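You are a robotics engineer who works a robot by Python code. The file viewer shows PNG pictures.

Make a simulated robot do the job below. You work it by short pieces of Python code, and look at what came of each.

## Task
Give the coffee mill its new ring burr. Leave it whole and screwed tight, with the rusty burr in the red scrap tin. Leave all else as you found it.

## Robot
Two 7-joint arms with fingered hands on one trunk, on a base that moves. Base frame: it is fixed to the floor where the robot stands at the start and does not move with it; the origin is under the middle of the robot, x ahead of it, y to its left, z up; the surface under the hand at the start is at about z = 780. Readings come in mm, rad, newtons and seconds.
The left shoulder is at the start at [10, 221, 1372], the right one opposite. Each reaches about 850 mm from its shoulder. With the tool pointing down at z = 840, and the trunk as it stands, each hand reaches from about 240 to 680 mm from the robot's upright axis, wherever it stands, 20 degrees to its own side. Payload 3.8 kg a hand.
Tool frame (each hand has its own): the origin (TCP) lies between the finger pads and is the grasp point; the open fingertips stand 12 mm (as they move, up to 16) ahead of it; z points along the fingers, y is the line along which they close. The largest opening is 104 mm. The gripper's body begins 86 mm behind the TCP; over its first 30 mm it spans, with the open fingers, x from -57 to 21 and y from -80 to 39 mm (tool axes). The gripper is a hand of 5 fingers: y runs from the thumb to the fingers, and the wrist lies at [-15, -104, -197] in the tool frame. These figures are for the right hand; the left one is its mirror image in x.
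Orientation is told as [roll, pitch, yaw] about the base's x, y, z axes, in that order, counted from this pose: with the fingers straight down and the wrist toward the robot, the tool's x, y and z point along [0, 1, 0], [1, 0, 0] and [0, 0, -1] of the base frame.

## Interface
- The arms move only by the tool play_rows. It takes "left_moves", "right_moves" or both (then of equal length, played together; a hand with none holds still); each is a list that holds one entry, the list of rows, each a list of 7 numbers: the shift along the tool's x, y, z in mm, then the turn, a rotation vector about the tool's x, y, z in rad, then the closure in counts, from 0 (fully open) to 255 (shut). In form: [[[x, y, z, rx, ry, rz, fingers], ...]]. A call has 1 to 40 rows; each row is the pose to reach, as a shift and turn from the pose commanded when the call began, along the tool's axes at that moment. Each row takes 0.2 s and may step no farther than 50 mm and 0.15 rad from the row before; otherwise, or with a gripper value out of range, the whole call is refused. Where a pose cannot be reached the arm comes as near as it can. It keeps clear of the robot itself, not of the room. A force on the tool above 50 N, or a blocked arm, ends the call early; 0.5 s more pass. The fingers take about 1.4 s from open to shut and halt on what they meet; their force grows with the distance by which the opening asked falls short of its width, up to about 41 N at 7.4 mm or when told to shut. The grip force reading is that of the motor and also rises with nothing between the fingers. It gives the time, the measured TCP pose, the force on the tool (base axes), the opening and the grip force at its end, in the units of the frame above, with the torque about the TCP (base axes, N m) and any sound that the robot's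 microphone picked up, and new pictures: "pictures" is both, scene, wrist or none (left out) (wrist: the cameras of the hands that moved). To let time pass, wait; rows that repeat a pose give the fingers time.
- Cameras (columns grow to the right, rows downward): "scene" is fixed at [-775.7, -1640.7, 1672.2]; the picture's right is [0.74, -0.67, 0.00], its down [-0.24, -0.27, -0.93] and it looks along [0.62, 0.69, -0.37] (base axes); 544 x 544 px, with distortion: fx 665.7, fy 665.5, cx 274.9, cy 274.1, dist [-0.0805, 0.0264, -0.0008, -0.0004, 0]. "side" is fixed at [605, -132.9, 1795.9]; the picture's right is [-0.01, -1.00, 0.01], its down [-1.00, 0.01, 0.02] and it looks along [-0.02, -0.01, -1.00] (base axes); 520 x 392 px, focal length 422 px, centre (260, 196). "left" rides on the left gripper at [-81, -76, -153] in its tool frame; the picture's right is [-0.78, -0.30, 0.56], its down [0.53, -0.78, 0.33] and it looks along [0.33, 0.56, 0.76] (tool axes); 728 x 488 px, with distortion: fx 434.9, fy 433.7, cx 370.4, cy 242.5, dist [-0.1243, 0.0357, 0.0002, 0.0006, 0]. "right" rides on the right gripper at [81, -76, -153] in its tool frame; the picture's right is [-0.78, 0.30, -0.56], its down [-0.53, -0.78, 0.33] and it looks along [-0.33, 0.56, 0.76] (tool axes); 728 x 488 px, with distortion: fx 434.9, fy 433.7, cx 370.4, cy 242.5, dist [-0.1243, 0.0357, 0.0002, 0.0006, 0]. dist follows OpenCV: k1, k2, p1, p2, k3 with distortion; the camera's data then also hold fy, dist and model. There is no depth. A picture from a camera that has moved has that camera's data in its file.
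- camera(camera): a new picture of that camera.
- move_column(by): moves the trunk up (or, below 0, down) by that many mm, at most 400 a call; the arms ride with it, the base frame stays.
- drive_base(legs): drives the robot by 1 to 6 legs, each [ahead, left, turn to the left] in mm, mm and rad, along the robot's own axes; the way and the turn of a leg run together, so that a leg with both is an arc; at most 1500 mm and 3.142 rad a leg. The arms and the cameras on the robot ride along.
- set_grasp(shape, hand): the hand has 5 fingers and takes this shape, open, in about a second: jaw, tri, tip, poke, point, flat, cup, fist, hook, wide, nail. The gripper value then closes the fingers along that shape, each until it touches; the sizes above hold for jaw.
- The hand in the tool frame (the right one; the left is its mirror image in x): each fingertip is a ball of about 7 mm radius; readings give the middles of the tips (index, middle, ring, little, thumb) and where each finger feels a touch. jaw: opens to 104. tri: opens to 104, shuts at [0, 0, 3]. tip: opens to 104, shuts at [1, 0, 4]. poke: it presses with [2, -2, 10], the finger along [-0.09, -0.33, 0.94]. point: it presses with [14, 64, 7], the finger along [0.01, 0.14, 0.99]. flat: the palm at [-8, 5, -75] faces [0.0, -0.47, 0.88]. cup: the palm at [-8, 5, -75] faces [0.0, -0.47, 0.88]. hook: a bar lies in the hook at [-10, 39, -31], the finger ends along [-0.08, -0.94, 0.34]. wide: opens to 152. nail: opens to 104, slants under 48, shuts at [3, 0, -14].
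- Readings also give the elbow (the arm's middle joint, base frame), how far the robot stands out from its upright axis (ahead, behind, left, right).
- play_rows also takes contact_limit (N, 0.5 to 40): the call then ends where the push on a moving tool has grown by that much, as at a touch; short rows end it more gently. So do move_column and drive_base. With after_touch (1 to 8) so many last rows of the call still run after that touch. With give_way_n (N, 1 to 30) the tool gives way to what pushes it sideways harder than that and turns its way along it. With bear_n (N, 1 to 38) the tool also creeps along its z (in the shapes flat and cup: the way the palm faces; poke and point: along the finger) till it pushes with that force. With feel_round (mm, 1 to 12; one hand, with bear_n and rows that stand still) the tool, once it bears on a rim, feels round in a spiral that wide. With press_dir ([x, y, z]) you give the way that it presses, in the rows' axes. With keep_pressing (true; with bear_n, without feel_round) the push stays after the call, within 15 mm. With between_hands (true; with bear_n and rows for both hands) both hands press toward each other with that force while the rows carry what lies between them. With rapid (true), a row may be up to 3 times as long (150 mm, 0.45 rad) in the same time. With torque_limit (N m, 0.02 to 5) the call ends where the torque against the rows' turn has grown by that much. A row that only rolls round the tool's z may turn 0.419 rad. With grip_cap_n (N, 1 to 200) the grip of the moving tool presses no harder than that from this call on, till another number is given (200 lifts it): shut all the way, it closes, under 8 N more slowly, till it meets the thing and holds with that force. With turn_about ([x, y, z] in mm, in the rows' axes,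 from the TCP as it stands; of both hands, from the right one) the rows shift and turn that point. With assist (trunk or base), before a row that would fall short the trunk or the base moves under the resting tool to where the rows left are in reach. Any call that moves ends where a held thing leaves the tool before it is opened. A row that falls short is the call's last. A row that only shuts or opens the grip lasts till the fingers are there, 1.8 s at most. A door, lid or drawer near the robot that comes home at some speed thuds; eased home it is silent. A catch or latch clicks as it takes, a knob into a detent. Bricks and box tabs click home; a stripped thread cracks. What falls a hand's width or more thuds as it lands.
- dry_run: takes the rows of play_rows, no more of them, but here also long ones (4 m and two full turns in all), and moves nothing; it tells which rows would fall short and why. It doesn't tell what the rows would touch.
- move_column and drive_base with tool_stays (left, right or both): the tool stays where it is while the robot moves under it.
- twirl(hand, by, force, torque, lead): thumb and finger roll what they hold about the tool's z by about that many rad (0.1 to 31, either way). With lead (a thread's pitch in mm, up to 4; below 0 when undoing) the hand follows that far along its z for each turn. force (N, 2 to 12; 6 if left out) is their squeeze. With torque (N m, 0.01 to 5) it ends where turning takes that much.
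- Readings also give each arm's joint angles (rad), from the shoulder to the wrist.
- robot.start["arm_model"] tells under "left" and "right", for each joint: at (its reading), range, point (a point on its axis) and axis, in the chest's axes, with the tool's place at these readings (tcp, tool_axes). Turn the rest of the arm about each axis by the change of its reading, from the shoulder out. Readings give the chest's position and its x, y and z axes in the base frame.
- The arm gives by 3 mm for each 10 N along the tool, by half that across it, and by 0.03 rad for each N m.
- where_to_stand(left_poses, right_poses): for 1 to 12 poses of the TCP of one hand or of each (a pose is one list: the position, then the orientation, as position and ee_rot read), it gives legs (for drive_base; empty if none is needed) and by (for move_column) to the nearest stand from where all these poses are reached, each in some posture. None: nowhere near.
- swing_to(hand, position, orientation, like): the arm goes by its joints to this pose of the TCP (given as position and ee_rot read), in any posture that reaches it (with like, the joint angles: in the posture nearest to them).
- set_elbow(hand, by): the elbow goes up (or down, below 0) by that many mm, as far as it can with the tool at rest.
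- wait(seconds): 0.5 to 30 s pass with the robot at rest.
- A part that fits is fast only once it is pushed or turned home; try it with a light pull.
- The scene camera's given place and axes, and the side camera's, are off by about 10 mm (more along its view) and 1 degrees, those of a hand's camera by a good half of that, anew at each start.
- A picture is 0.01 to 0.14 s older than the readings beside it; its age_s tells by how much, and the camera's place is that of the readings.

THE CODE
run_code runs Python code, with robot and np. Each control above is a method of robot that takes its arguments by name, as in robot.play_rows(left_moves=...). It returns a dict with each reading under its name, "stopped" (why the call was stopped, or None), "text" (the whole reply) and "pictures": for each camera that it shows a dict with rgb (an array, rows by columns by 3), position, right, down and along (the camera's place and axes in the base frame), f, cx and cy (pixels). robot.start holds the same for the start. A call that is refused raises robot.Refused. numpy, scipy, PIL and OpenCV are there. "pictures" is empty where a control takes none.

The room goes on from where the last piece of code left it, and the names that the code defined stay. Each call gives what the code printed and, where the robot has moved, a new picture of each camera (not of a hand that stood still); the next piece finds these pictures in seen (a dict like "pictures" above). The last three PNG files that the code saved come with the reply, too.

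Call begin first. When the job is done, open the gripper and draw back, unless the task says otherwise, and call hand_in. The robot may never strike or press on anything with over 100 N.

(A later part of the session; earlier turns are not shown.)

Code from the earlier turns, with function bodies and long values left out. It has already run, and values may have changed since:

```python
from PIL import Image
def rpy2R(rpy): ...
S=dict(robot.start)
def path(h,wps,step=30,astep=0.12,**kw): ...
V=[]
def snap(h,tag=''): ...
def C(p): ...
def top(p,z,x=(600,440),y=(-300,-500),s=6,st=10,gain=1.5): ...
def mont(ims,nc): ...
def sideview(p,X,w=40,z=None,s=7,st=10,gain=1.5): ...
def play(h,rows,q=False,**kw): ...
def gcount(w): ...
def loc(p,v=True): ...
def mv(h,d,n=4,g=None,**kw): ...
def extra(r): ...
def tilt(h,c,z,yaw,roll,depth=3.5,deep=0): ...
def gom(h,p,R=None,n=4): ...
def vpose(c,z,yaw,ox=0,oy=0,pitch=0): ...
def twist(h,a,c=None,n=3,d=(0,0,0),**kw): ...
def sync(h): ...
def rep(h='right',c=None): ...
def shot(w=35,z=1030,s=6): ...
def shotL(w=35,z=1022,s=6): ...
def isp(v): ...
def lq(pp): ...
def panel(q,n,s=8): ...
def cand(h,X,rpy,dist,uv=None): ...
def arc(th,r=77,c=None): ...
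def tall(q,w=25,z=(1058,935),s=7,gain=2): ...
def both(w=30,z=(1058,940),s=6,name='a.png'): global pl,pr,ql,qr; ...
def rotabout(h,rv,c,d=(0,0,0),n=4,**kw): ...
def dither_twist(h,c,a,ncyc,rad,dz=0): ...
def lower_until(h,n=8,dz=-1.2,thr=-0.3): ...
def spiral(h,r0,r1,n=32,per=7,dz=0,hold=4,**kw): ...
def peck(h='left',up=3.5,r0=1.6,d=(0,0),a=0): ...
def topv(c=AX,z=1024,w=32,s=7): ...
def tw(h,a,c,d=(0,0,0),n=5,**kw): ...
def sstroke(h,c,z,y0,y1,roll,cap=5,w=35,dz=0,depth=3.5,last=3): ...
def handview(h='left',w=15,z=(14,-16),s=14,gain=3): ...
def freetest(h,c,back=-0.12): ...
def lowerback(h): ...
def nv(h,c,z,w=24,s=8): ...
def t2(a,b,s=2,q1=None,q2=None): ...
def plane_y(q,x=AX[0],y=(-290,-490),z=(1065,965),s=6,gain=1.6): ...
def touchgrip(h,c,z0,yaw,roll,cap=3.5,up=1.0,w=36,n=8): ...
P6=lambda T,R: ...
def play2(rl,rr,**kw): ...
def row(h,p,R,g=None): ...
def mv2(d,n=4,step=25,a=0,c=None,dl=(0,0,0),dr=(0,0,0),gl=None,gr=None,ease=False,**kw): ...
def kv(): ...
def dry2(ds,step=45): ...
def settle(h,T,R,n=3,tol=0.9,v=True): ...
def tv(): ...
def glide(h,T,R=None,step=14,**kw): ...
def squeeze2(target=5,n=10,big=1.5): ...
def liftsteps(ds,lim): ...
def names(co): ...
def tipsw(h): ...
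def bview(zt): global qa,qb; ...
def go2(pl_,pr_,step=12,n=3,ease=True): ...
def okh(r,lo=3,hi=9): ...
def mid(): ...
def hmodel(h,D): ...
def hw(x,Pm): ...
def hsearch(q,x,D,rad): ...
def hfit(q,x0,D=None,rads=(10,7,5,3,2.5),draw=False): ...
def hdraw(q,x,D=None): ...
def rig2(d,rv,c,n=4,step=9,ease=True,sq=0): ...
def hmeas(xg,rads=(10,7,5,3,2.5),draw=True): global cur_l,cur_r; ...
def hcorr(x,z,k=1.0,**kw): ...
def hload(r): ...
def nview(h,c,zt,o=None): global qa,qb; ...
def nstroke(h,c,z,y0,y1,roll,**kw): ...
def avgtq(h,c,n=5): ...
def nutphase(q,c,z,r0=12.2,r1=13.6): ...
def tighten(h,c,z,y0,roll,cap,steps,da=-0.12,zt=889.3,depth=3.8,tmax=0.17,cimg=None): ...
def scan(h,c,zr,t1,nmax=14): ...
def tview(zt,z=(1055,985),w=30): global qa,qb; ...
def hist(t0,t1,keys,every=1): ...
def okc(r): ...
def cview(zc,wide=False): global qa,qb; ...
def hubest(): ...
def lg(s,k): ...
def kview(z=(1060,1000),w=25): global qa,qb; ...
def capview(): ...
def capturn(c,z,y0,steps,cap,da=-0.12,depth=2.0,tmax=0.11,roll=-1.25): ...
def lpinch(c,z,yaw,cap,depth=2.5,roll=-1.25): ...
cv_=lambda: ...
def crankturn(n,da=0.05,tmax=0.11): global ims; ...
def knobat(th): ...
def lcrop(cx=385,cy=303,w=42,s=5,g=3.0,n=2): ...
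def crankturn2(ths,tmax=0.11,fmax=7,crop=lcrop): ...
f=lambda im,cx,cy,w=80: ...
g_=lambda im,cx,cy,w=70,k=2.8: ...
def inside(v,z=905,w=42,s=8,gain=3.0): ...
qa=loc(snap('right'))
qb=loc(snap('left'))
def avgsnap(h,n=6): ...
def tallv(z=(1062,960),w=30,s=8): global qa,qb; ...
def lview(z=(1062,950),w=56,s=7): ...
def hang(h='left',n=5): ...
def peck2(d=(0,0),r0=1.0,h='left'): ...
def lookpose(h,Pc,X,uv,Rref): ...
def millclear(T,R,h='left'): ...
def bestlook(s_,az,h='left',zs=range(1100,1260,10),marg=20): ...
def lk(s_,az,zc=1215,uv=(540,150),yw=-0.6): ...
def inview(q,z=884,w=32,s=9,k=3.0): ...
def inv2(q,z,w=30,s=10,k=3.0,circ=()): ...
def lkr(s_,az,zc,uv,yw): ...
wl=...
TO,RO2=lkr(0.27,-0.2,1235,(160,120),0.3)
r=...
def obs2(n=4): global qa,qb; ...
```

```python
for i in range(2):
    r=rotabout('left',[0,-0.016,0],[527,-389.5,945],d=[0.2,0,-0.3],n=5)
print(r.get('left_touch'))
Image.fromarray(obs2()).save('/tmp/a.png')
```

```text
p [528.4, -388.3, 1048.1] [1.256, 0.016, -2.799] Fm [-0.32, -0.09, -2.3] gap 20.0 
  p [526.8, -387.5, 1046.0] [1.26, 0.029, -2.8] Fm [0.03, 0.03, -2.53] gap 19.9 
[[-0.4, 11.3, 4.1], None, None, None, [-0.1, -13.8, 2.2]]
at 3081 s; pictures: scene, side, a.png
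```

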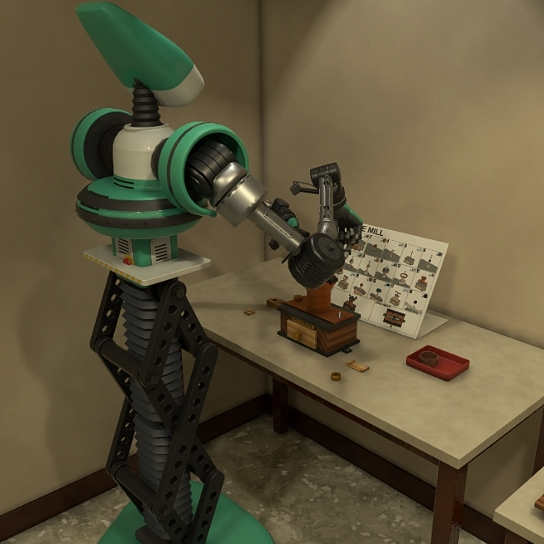

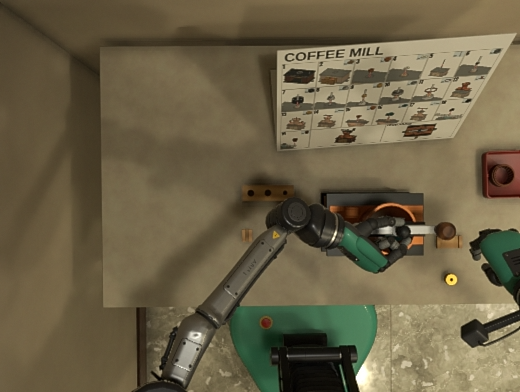

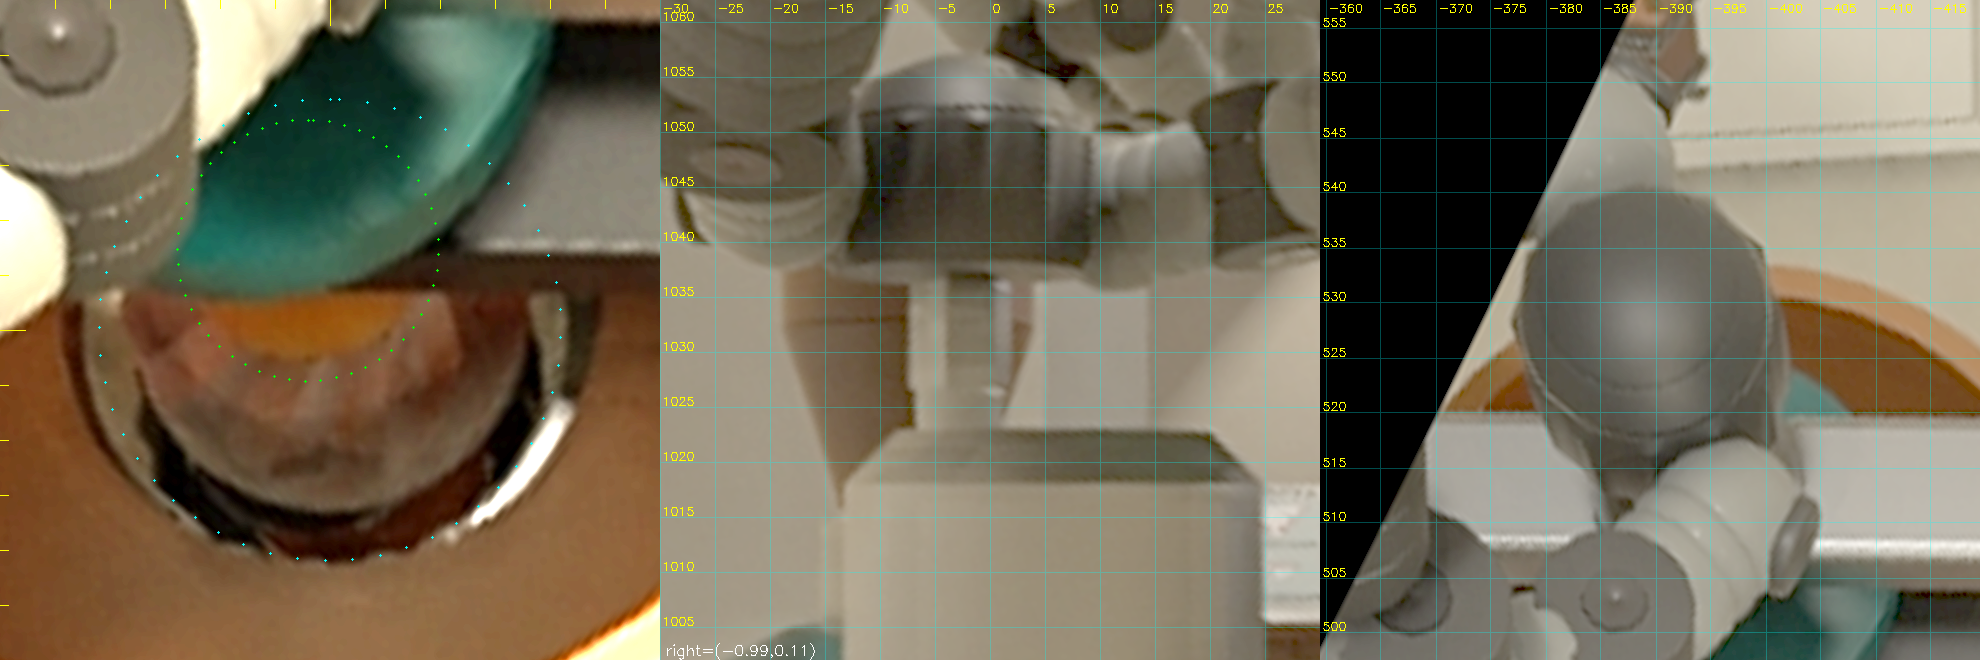

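```python
def avgf(h,n=12):
    ps=[snap(h) for _ in range(n)]; fl=np.mean([q['rgb'].astype(np.float32) for q in ps],0)
    p=dict(ps[-1]); p['rgb']=fl.round().astype(np.uint8); q=loc(p,v=False); q=dict(q)
    q['rgb']=(255*np.clip(fl/60,0,1)**0.8).astype(np.uint8); del V[-n+1:]
    return q
def deep(q,z=884,w=24,s=13):
    return inv2(q,z,w=w,s=s,k=1.0,circ=[(527.5,-389.5,z,11.3,(0,255,255)),(527.5,-389.5,z,4.8,(0,255,255))])
DV=[avgf('right',16)]
for s_,az in [(0.33,-0.2),(0.27,-0.55),(0.27,0.1)]:
    T,R=lkr(s_,az,1235,(160,120),0.3); c=millclear(T,R,'right'); print(T.round(),c)
    if c>15: glide('right',T,R,step=8); DV.append(avgf('right',16))
print(S['left_ft_force'],S['left_finger_gap'])
Image.fromarray(mont([deep(q) for q in DV],2)).save('/tmp/a.png')
```

```text
[ 470. -513. 1087.] 38.368001615126936
  p [470.1, -512.5, 1086.6] Fm [-0.49, 0.5, 0.11] gap 7.3 
[ 494. -527. 1074.] 26.802683824884035
  p [494.5, -526.8, 1074.6] Fm [0.52, 0.38, -0.15] gap 7.3 
[ 478. -494. 1094.] 31.624944310086608
  p [477.4, -493.8, 1094.3] Fm [-0.15, -0.35, -0.03] gap 7.3 
[0.1, 0.2, -2.6] 19.9
at 3085 s; pictures: scene, right, side, a.png
```

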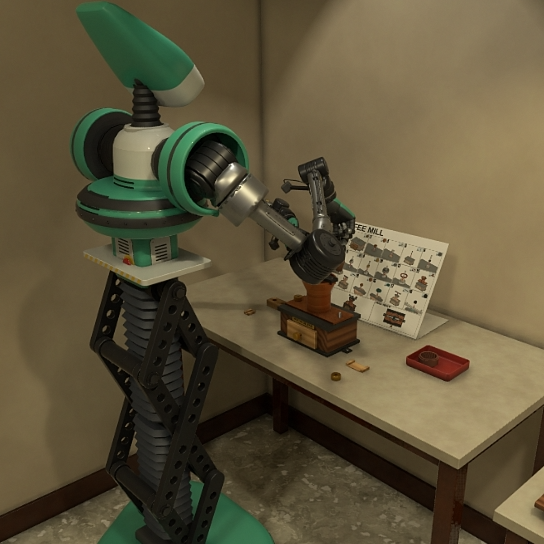

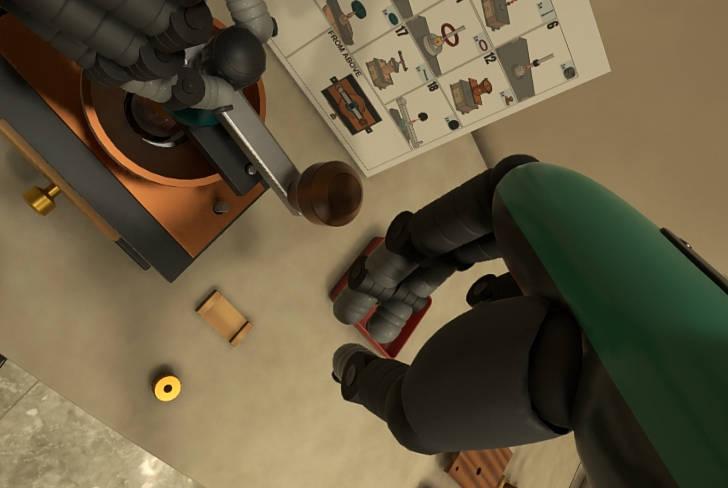

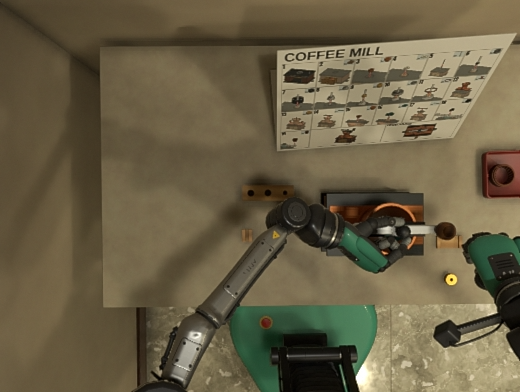

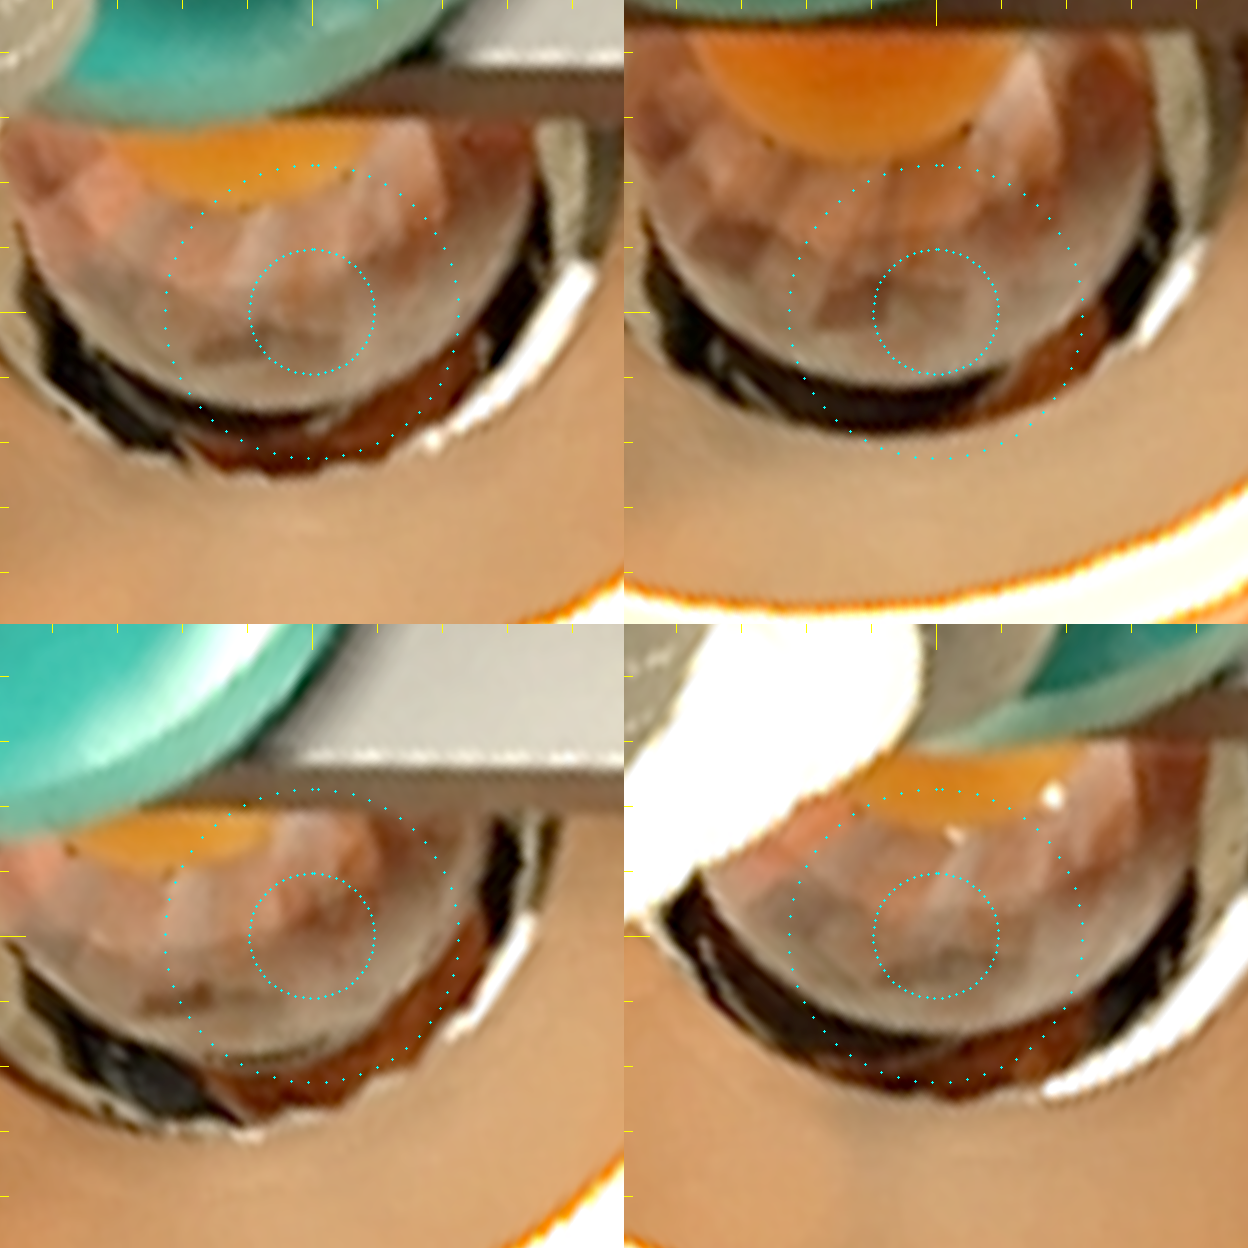

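```python
glide('right',TO,RO2,step=8)
r=mv('left',[0,0,0.5],n=5)
def obs3(n=6,hyp=None):
    global qa,qb
    qa=loc(avgsnap('right',n),v=False); qb=C(avgsnap('left',2))
    circ=[(527.5,-389.5,920,21,(0,255,255)),(527.5,-389.5,943,11,(0,255,0))]
    if hyp is not None: circ.append((527.5+hyp[0],-389.5+hyp[1],943,11,(255,255,255)))
    a=inv2(qa,920,circ=circ,s=11)
    b=sideview(qb,[527.5,-389.5,1000],30,z=(1062,1002),s=11,st=5,gain=2.4)
    c=top(qa,1050,(557.5,497.5),(-359.5,-419.5),11,st=5,gain=2.4)
    return np.hstack([a,b,c])
for i in range(2):
    r=rotabout('left',[0.026,-0.017,0],[528.5,-389.3,975],d=[-0.1,0.0,0.05],n=5)
print(r.get('left_touch'))
Image.fromarray(obs3(hyp=(0.7,0.9))).save('/tmp/a.png')
```

```text
p [482.0, -511.5, 1083.3] Fm [0.49, 0.16, 0.0] gap 7.3 
  d [0.  0.  0.5] p [526.8, -387.6, 1046.0] Fm [0.11, -0.02, -2.34] M [-0.07, 0.01, 0.0] gap 20.4 4.7 
  p [525.6, -388.5, 1046.7] [1.245, 0.054, -2.803] Fm [0.17, -0.06, -2.48] gap 20.8 
  p [524.7, -391.3, 1047.5] [1.227, 0.077, -2.8] Fm [0.19, 0.15, -2.43] gap 20.8 
[[-0.3, 11.4, 3.6], None, None, None, [-0.5, -13.0, 2.1]]
at 3089 s; pictures: scene, right, left, side, a.png
```

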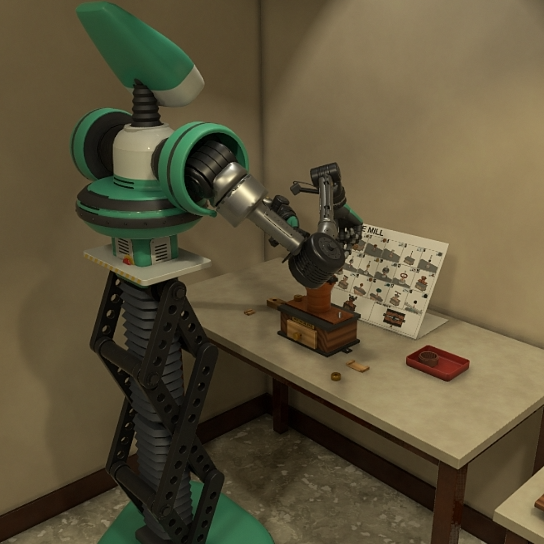

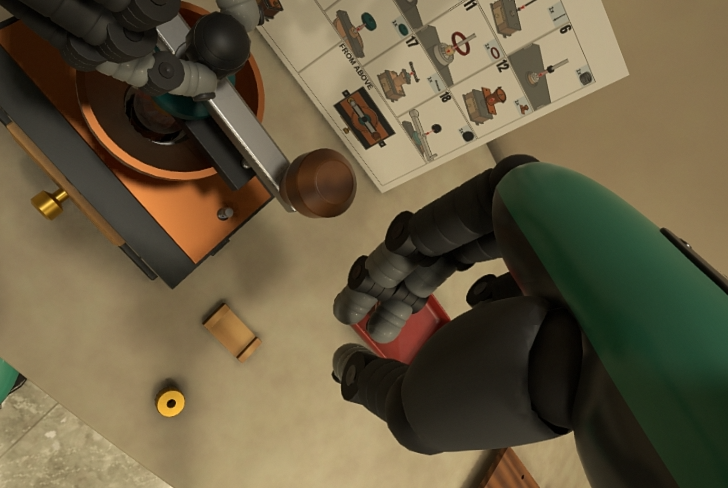

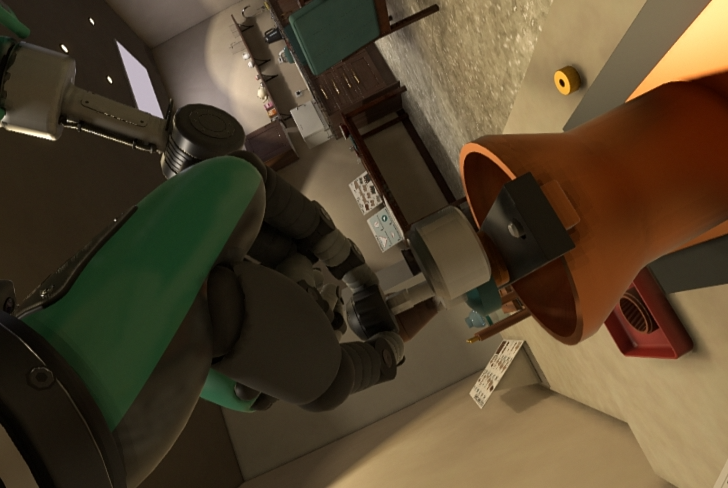

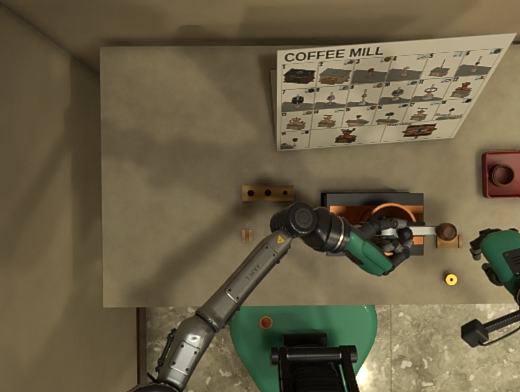

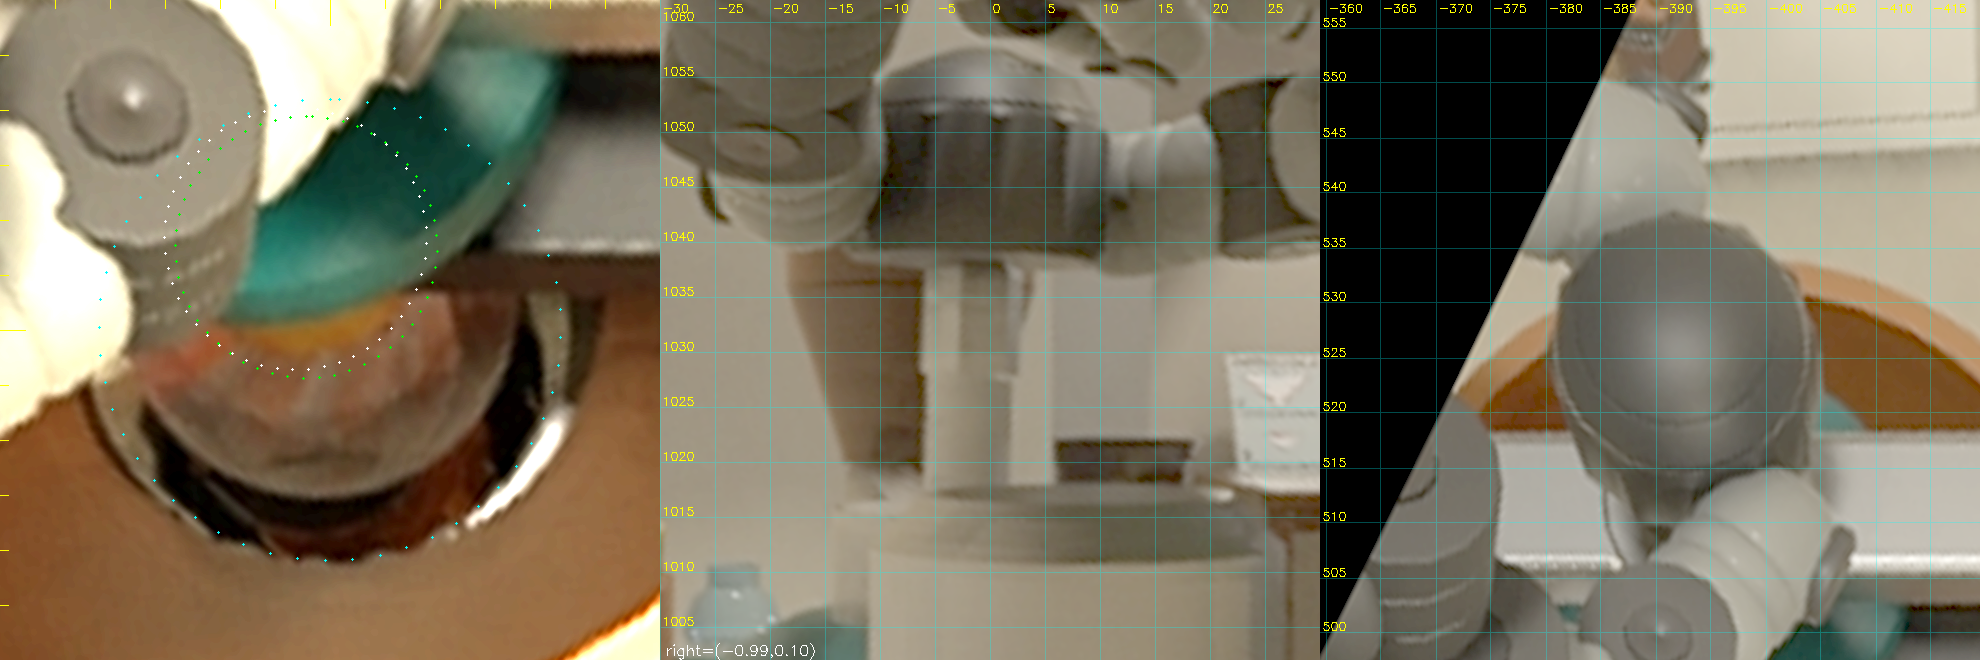

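```python
r=rotabout('left',[0.024,0.003,0],[528.,-389.3,975],d=[0,0.0,0.0],n=5)
im1=obs3(hyp=(1.0,1.5))
for i in range(6):
    r=mv('left',[0,0,-0.8],n=5)
    if r['left_mean force'][2]>-0.8: break
print(r.get('left_touch'))
Image.fromarray(np.vstack([im1,obs3(hyp=(1.0,1.5))])).save('/tmp/a.png')
```

```text
p [526.0, -391.8, 1045.9] [1.202, 0.084, -2.803] Fm [-0.01, 0.53, -2.35] gap 20.9 
  d [ 0.   0.  -0.8] p [525.5, -394.0, 1046.5] Fm [0.03, 0.88, -2.2] M [0.0, 0.01, 0.02] gap 20.9 4.7 
  d [ 0.   0.  -0.8] p [525.4, -394.0, 1046.4] Fm [-0.42, 1.0, -2.34] M [-0.03, 0.0, 0.02] gap 20.0 4.3 
  d [ 0.   0.  -0.8] p [525.8, -393.7, 1044.9] Fm [-0.19, 0.61, -2.11] M [0.01, -0.01, -0.02] gap 20.0 4.8 
  d [ 0.   0.  -0.8] p [525.2, -393.2, 1045.1] Fm [-0.13, 0.39, -2.31] M [0.02, 0.0, 0.02] gap 20.0 4.8 
  d [ 0.   0.  -0.8] p [525.6, -393.2, 1044.6] Fm [-0.29, 0.61, -1.83] M [-0.02, 0.02, -0.01] gap 18.6 4.2 
  d [ 0.   0.  -0.8] p [524.5, -393.6, 1042.7] Fm [0.04, -0.06, -0.2] M [-0.01, 0.0, 0.01] gap 18.3 4.8 
[[-0.8, 10.4, 4.1], None, None, None, [-0.1, -12.9, 2.4]]
at 3097 s; pictures: scene, left, side, a.png
```

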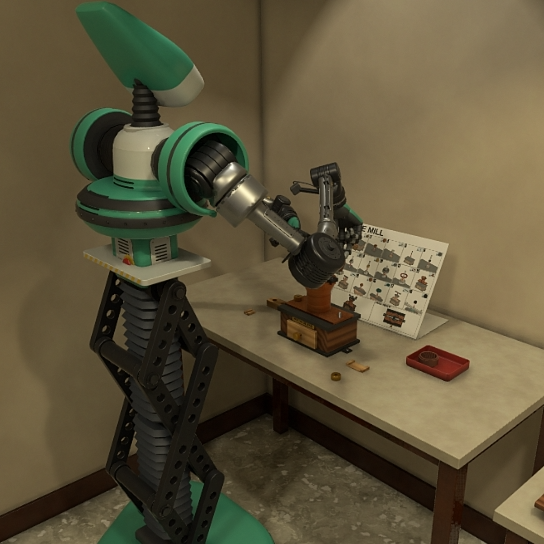

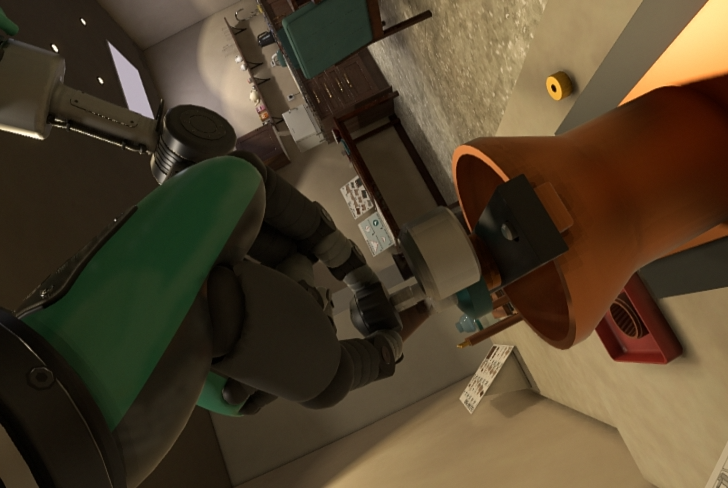

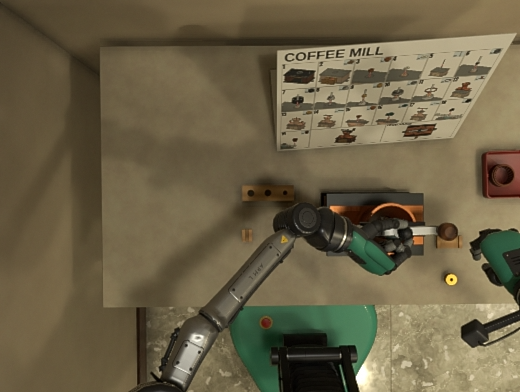

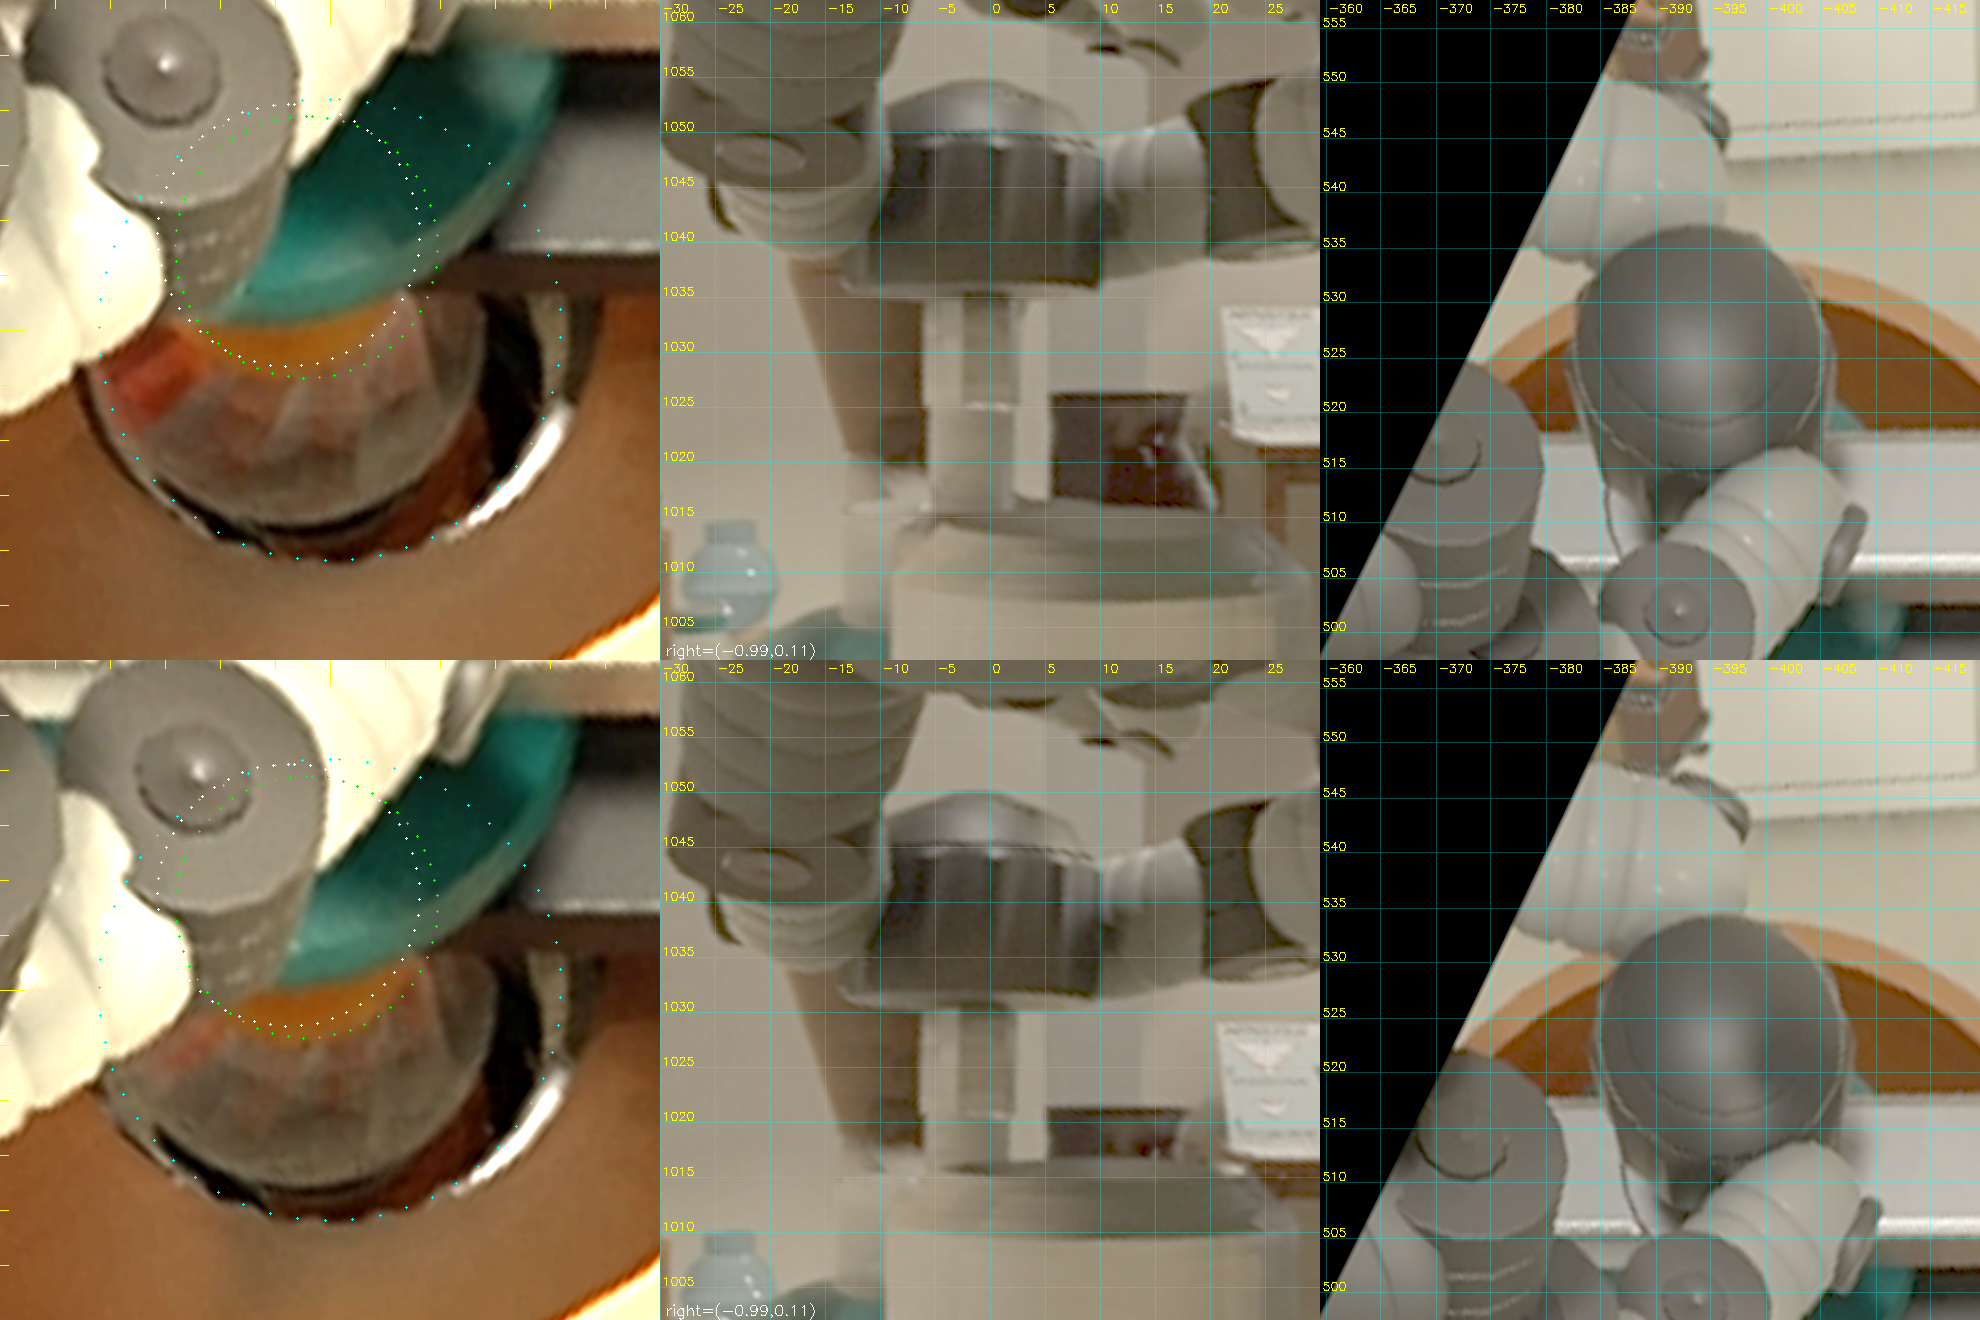

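```python
for i in range(3):
    r=mv('left',[0,0,0.5],n=5)
    if r['left_mean force'][2]<-1.5: break
for i in range(3):
    r=rotabout('left',[-0.076/3,0.018/3,0],[527.5,-389.8,972],d=[0,0.0,0.0],n=5)
print(r.get('left_touch'))
im1=obs3()
DV.append(avgf('right',12))
Image.fromarray(im1).save('/tmp/a.png'); Image.fromarray(np.hstack([deep(DV[0]),deep(DV[-1])])).save('/tmp/b.png')
```

```text
d [0.  0.  0.5] p [524.5, -393.6, 1042.7] Fm [-0.07, 0.09, 0.03] M [0.0, 0.02, 0.0] gap 18.3 4.2 
  d [0.  0.  0.5] p [524.7, -393.6, 1043.1] Fm [-0.3, 0.07, -0.84] M [-0.04, -0.02, -0.01] gap 18.3 4.5 
  d [0.  0.  0.5] p [524.0, -393.0, 1044.8] Fm [-0.33, 0.03, -1.92] M [0.02, 0.02, -0.03] gap 18.2 4.5 
  p [524.6, -391.3, 1043.2] [1.22, 0.068, -2.803] Fm [-0.07, 0.26, -2.09] gap 18.2 
  p [526.1, -389.1, 1042.2] [1.242, 0.057, -2.801] Fm [0.03, -0.42, -2.19] gap 18.2 
  p [524.2, -387.3, 1044.4] [1.269, 0.042, -2.8] Fm [-0.43, -0.44, -2.4] gap 18.2 
[[-1.3, 12.2, 3.7], None, None, None, [0.4, -13.4, 2.6]]
at 3103 s; pictures: scene, left, side, a.png, b.png
```

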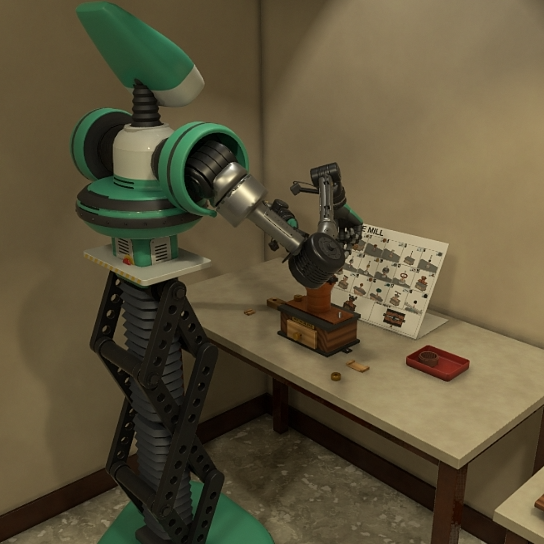

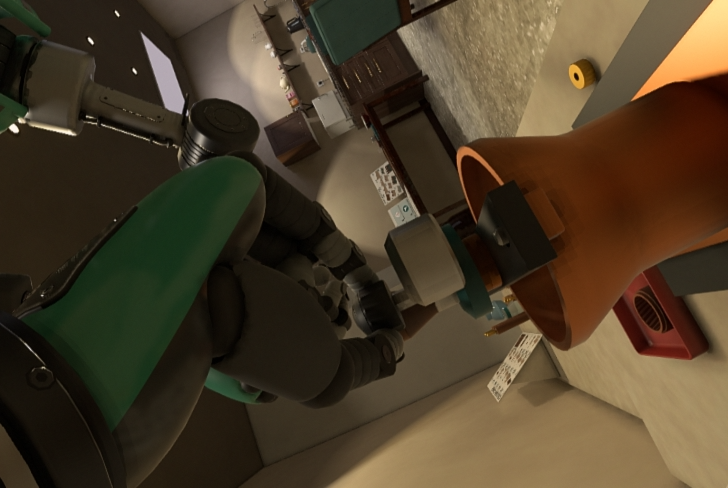

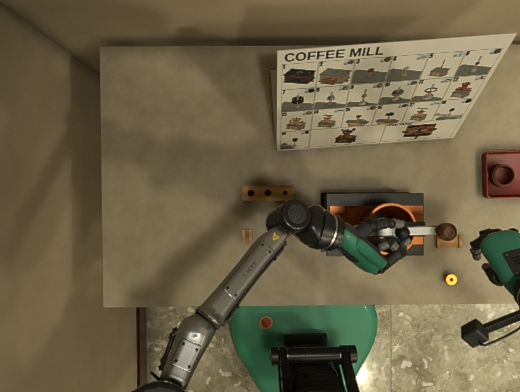

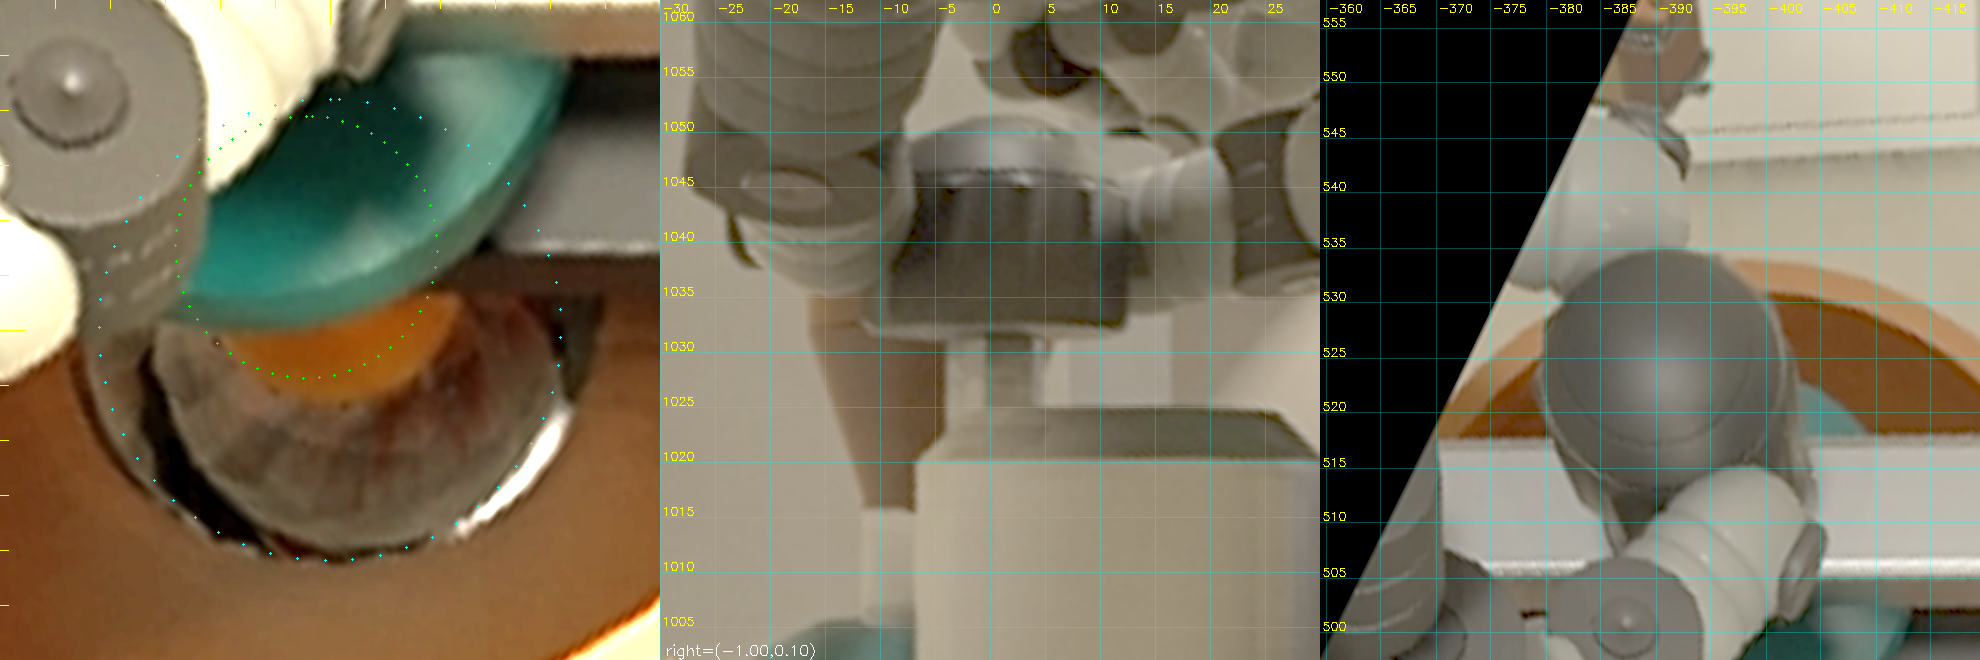

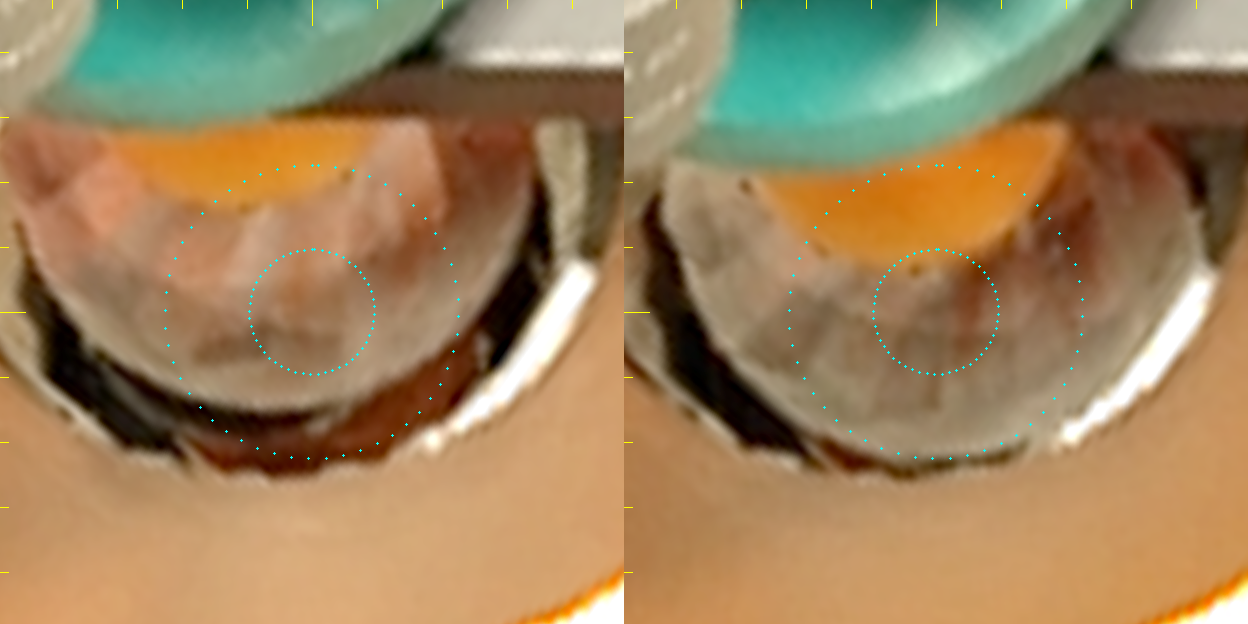

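```python
r=rotabout('left',[0.02,0.004,0],[527.5,-389.8,985],d=[0.9,0.6,-0.1],n=5)
Image.fromarray(obs3()).save('/tmp/a.png')
```

```text
p [526.3, -387.9, 1044.3] [1.249, 0.04, -2.802] Fm [-0.58, -0.18, -2.27] gap 18.1
at 3105 s; pictures: scene, side, a.png
```

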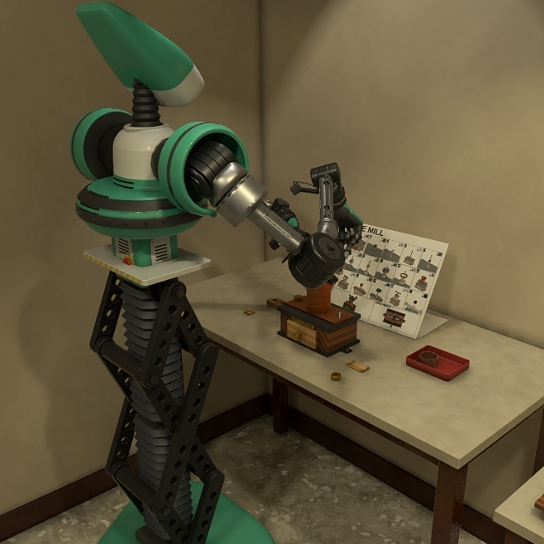

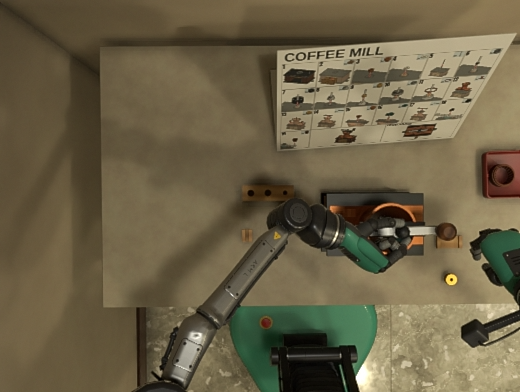

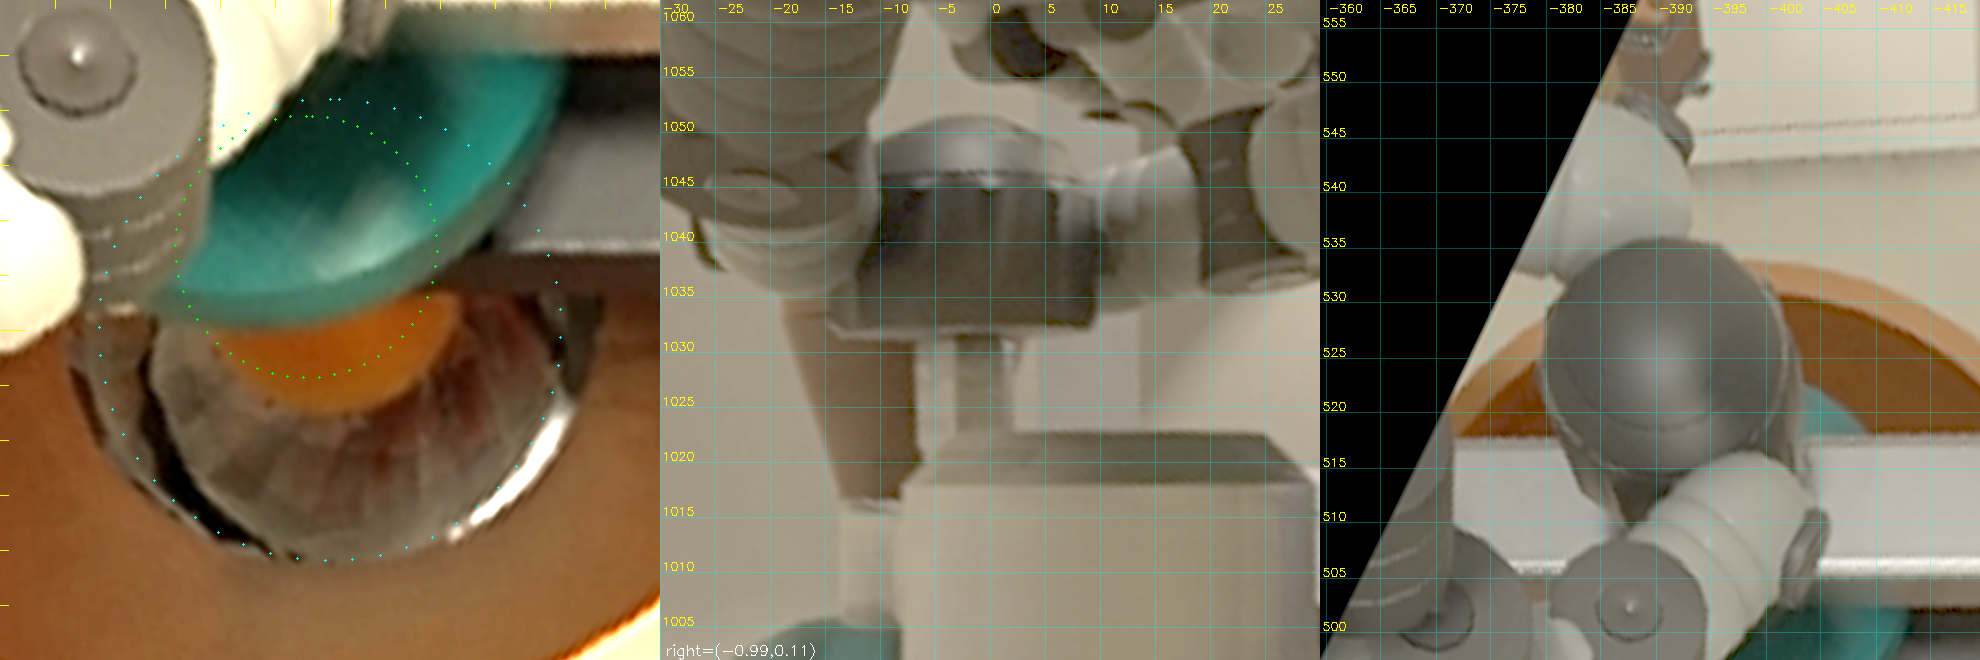

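```python
r=rotabout('left',[0.019,-0.019,0],[526,-391,990],d=[0,0,0],n=5)
Image.fromarray(obs3()).save('/tmp/a.png')
```

```text
p [524.8, -389.7, 1043.8] [1.235, 0.067, -2.801] Fm [-0.18, -0.09, -2.19] gap 18.1
at 3106 s; pictures: scene, side, a.png
```

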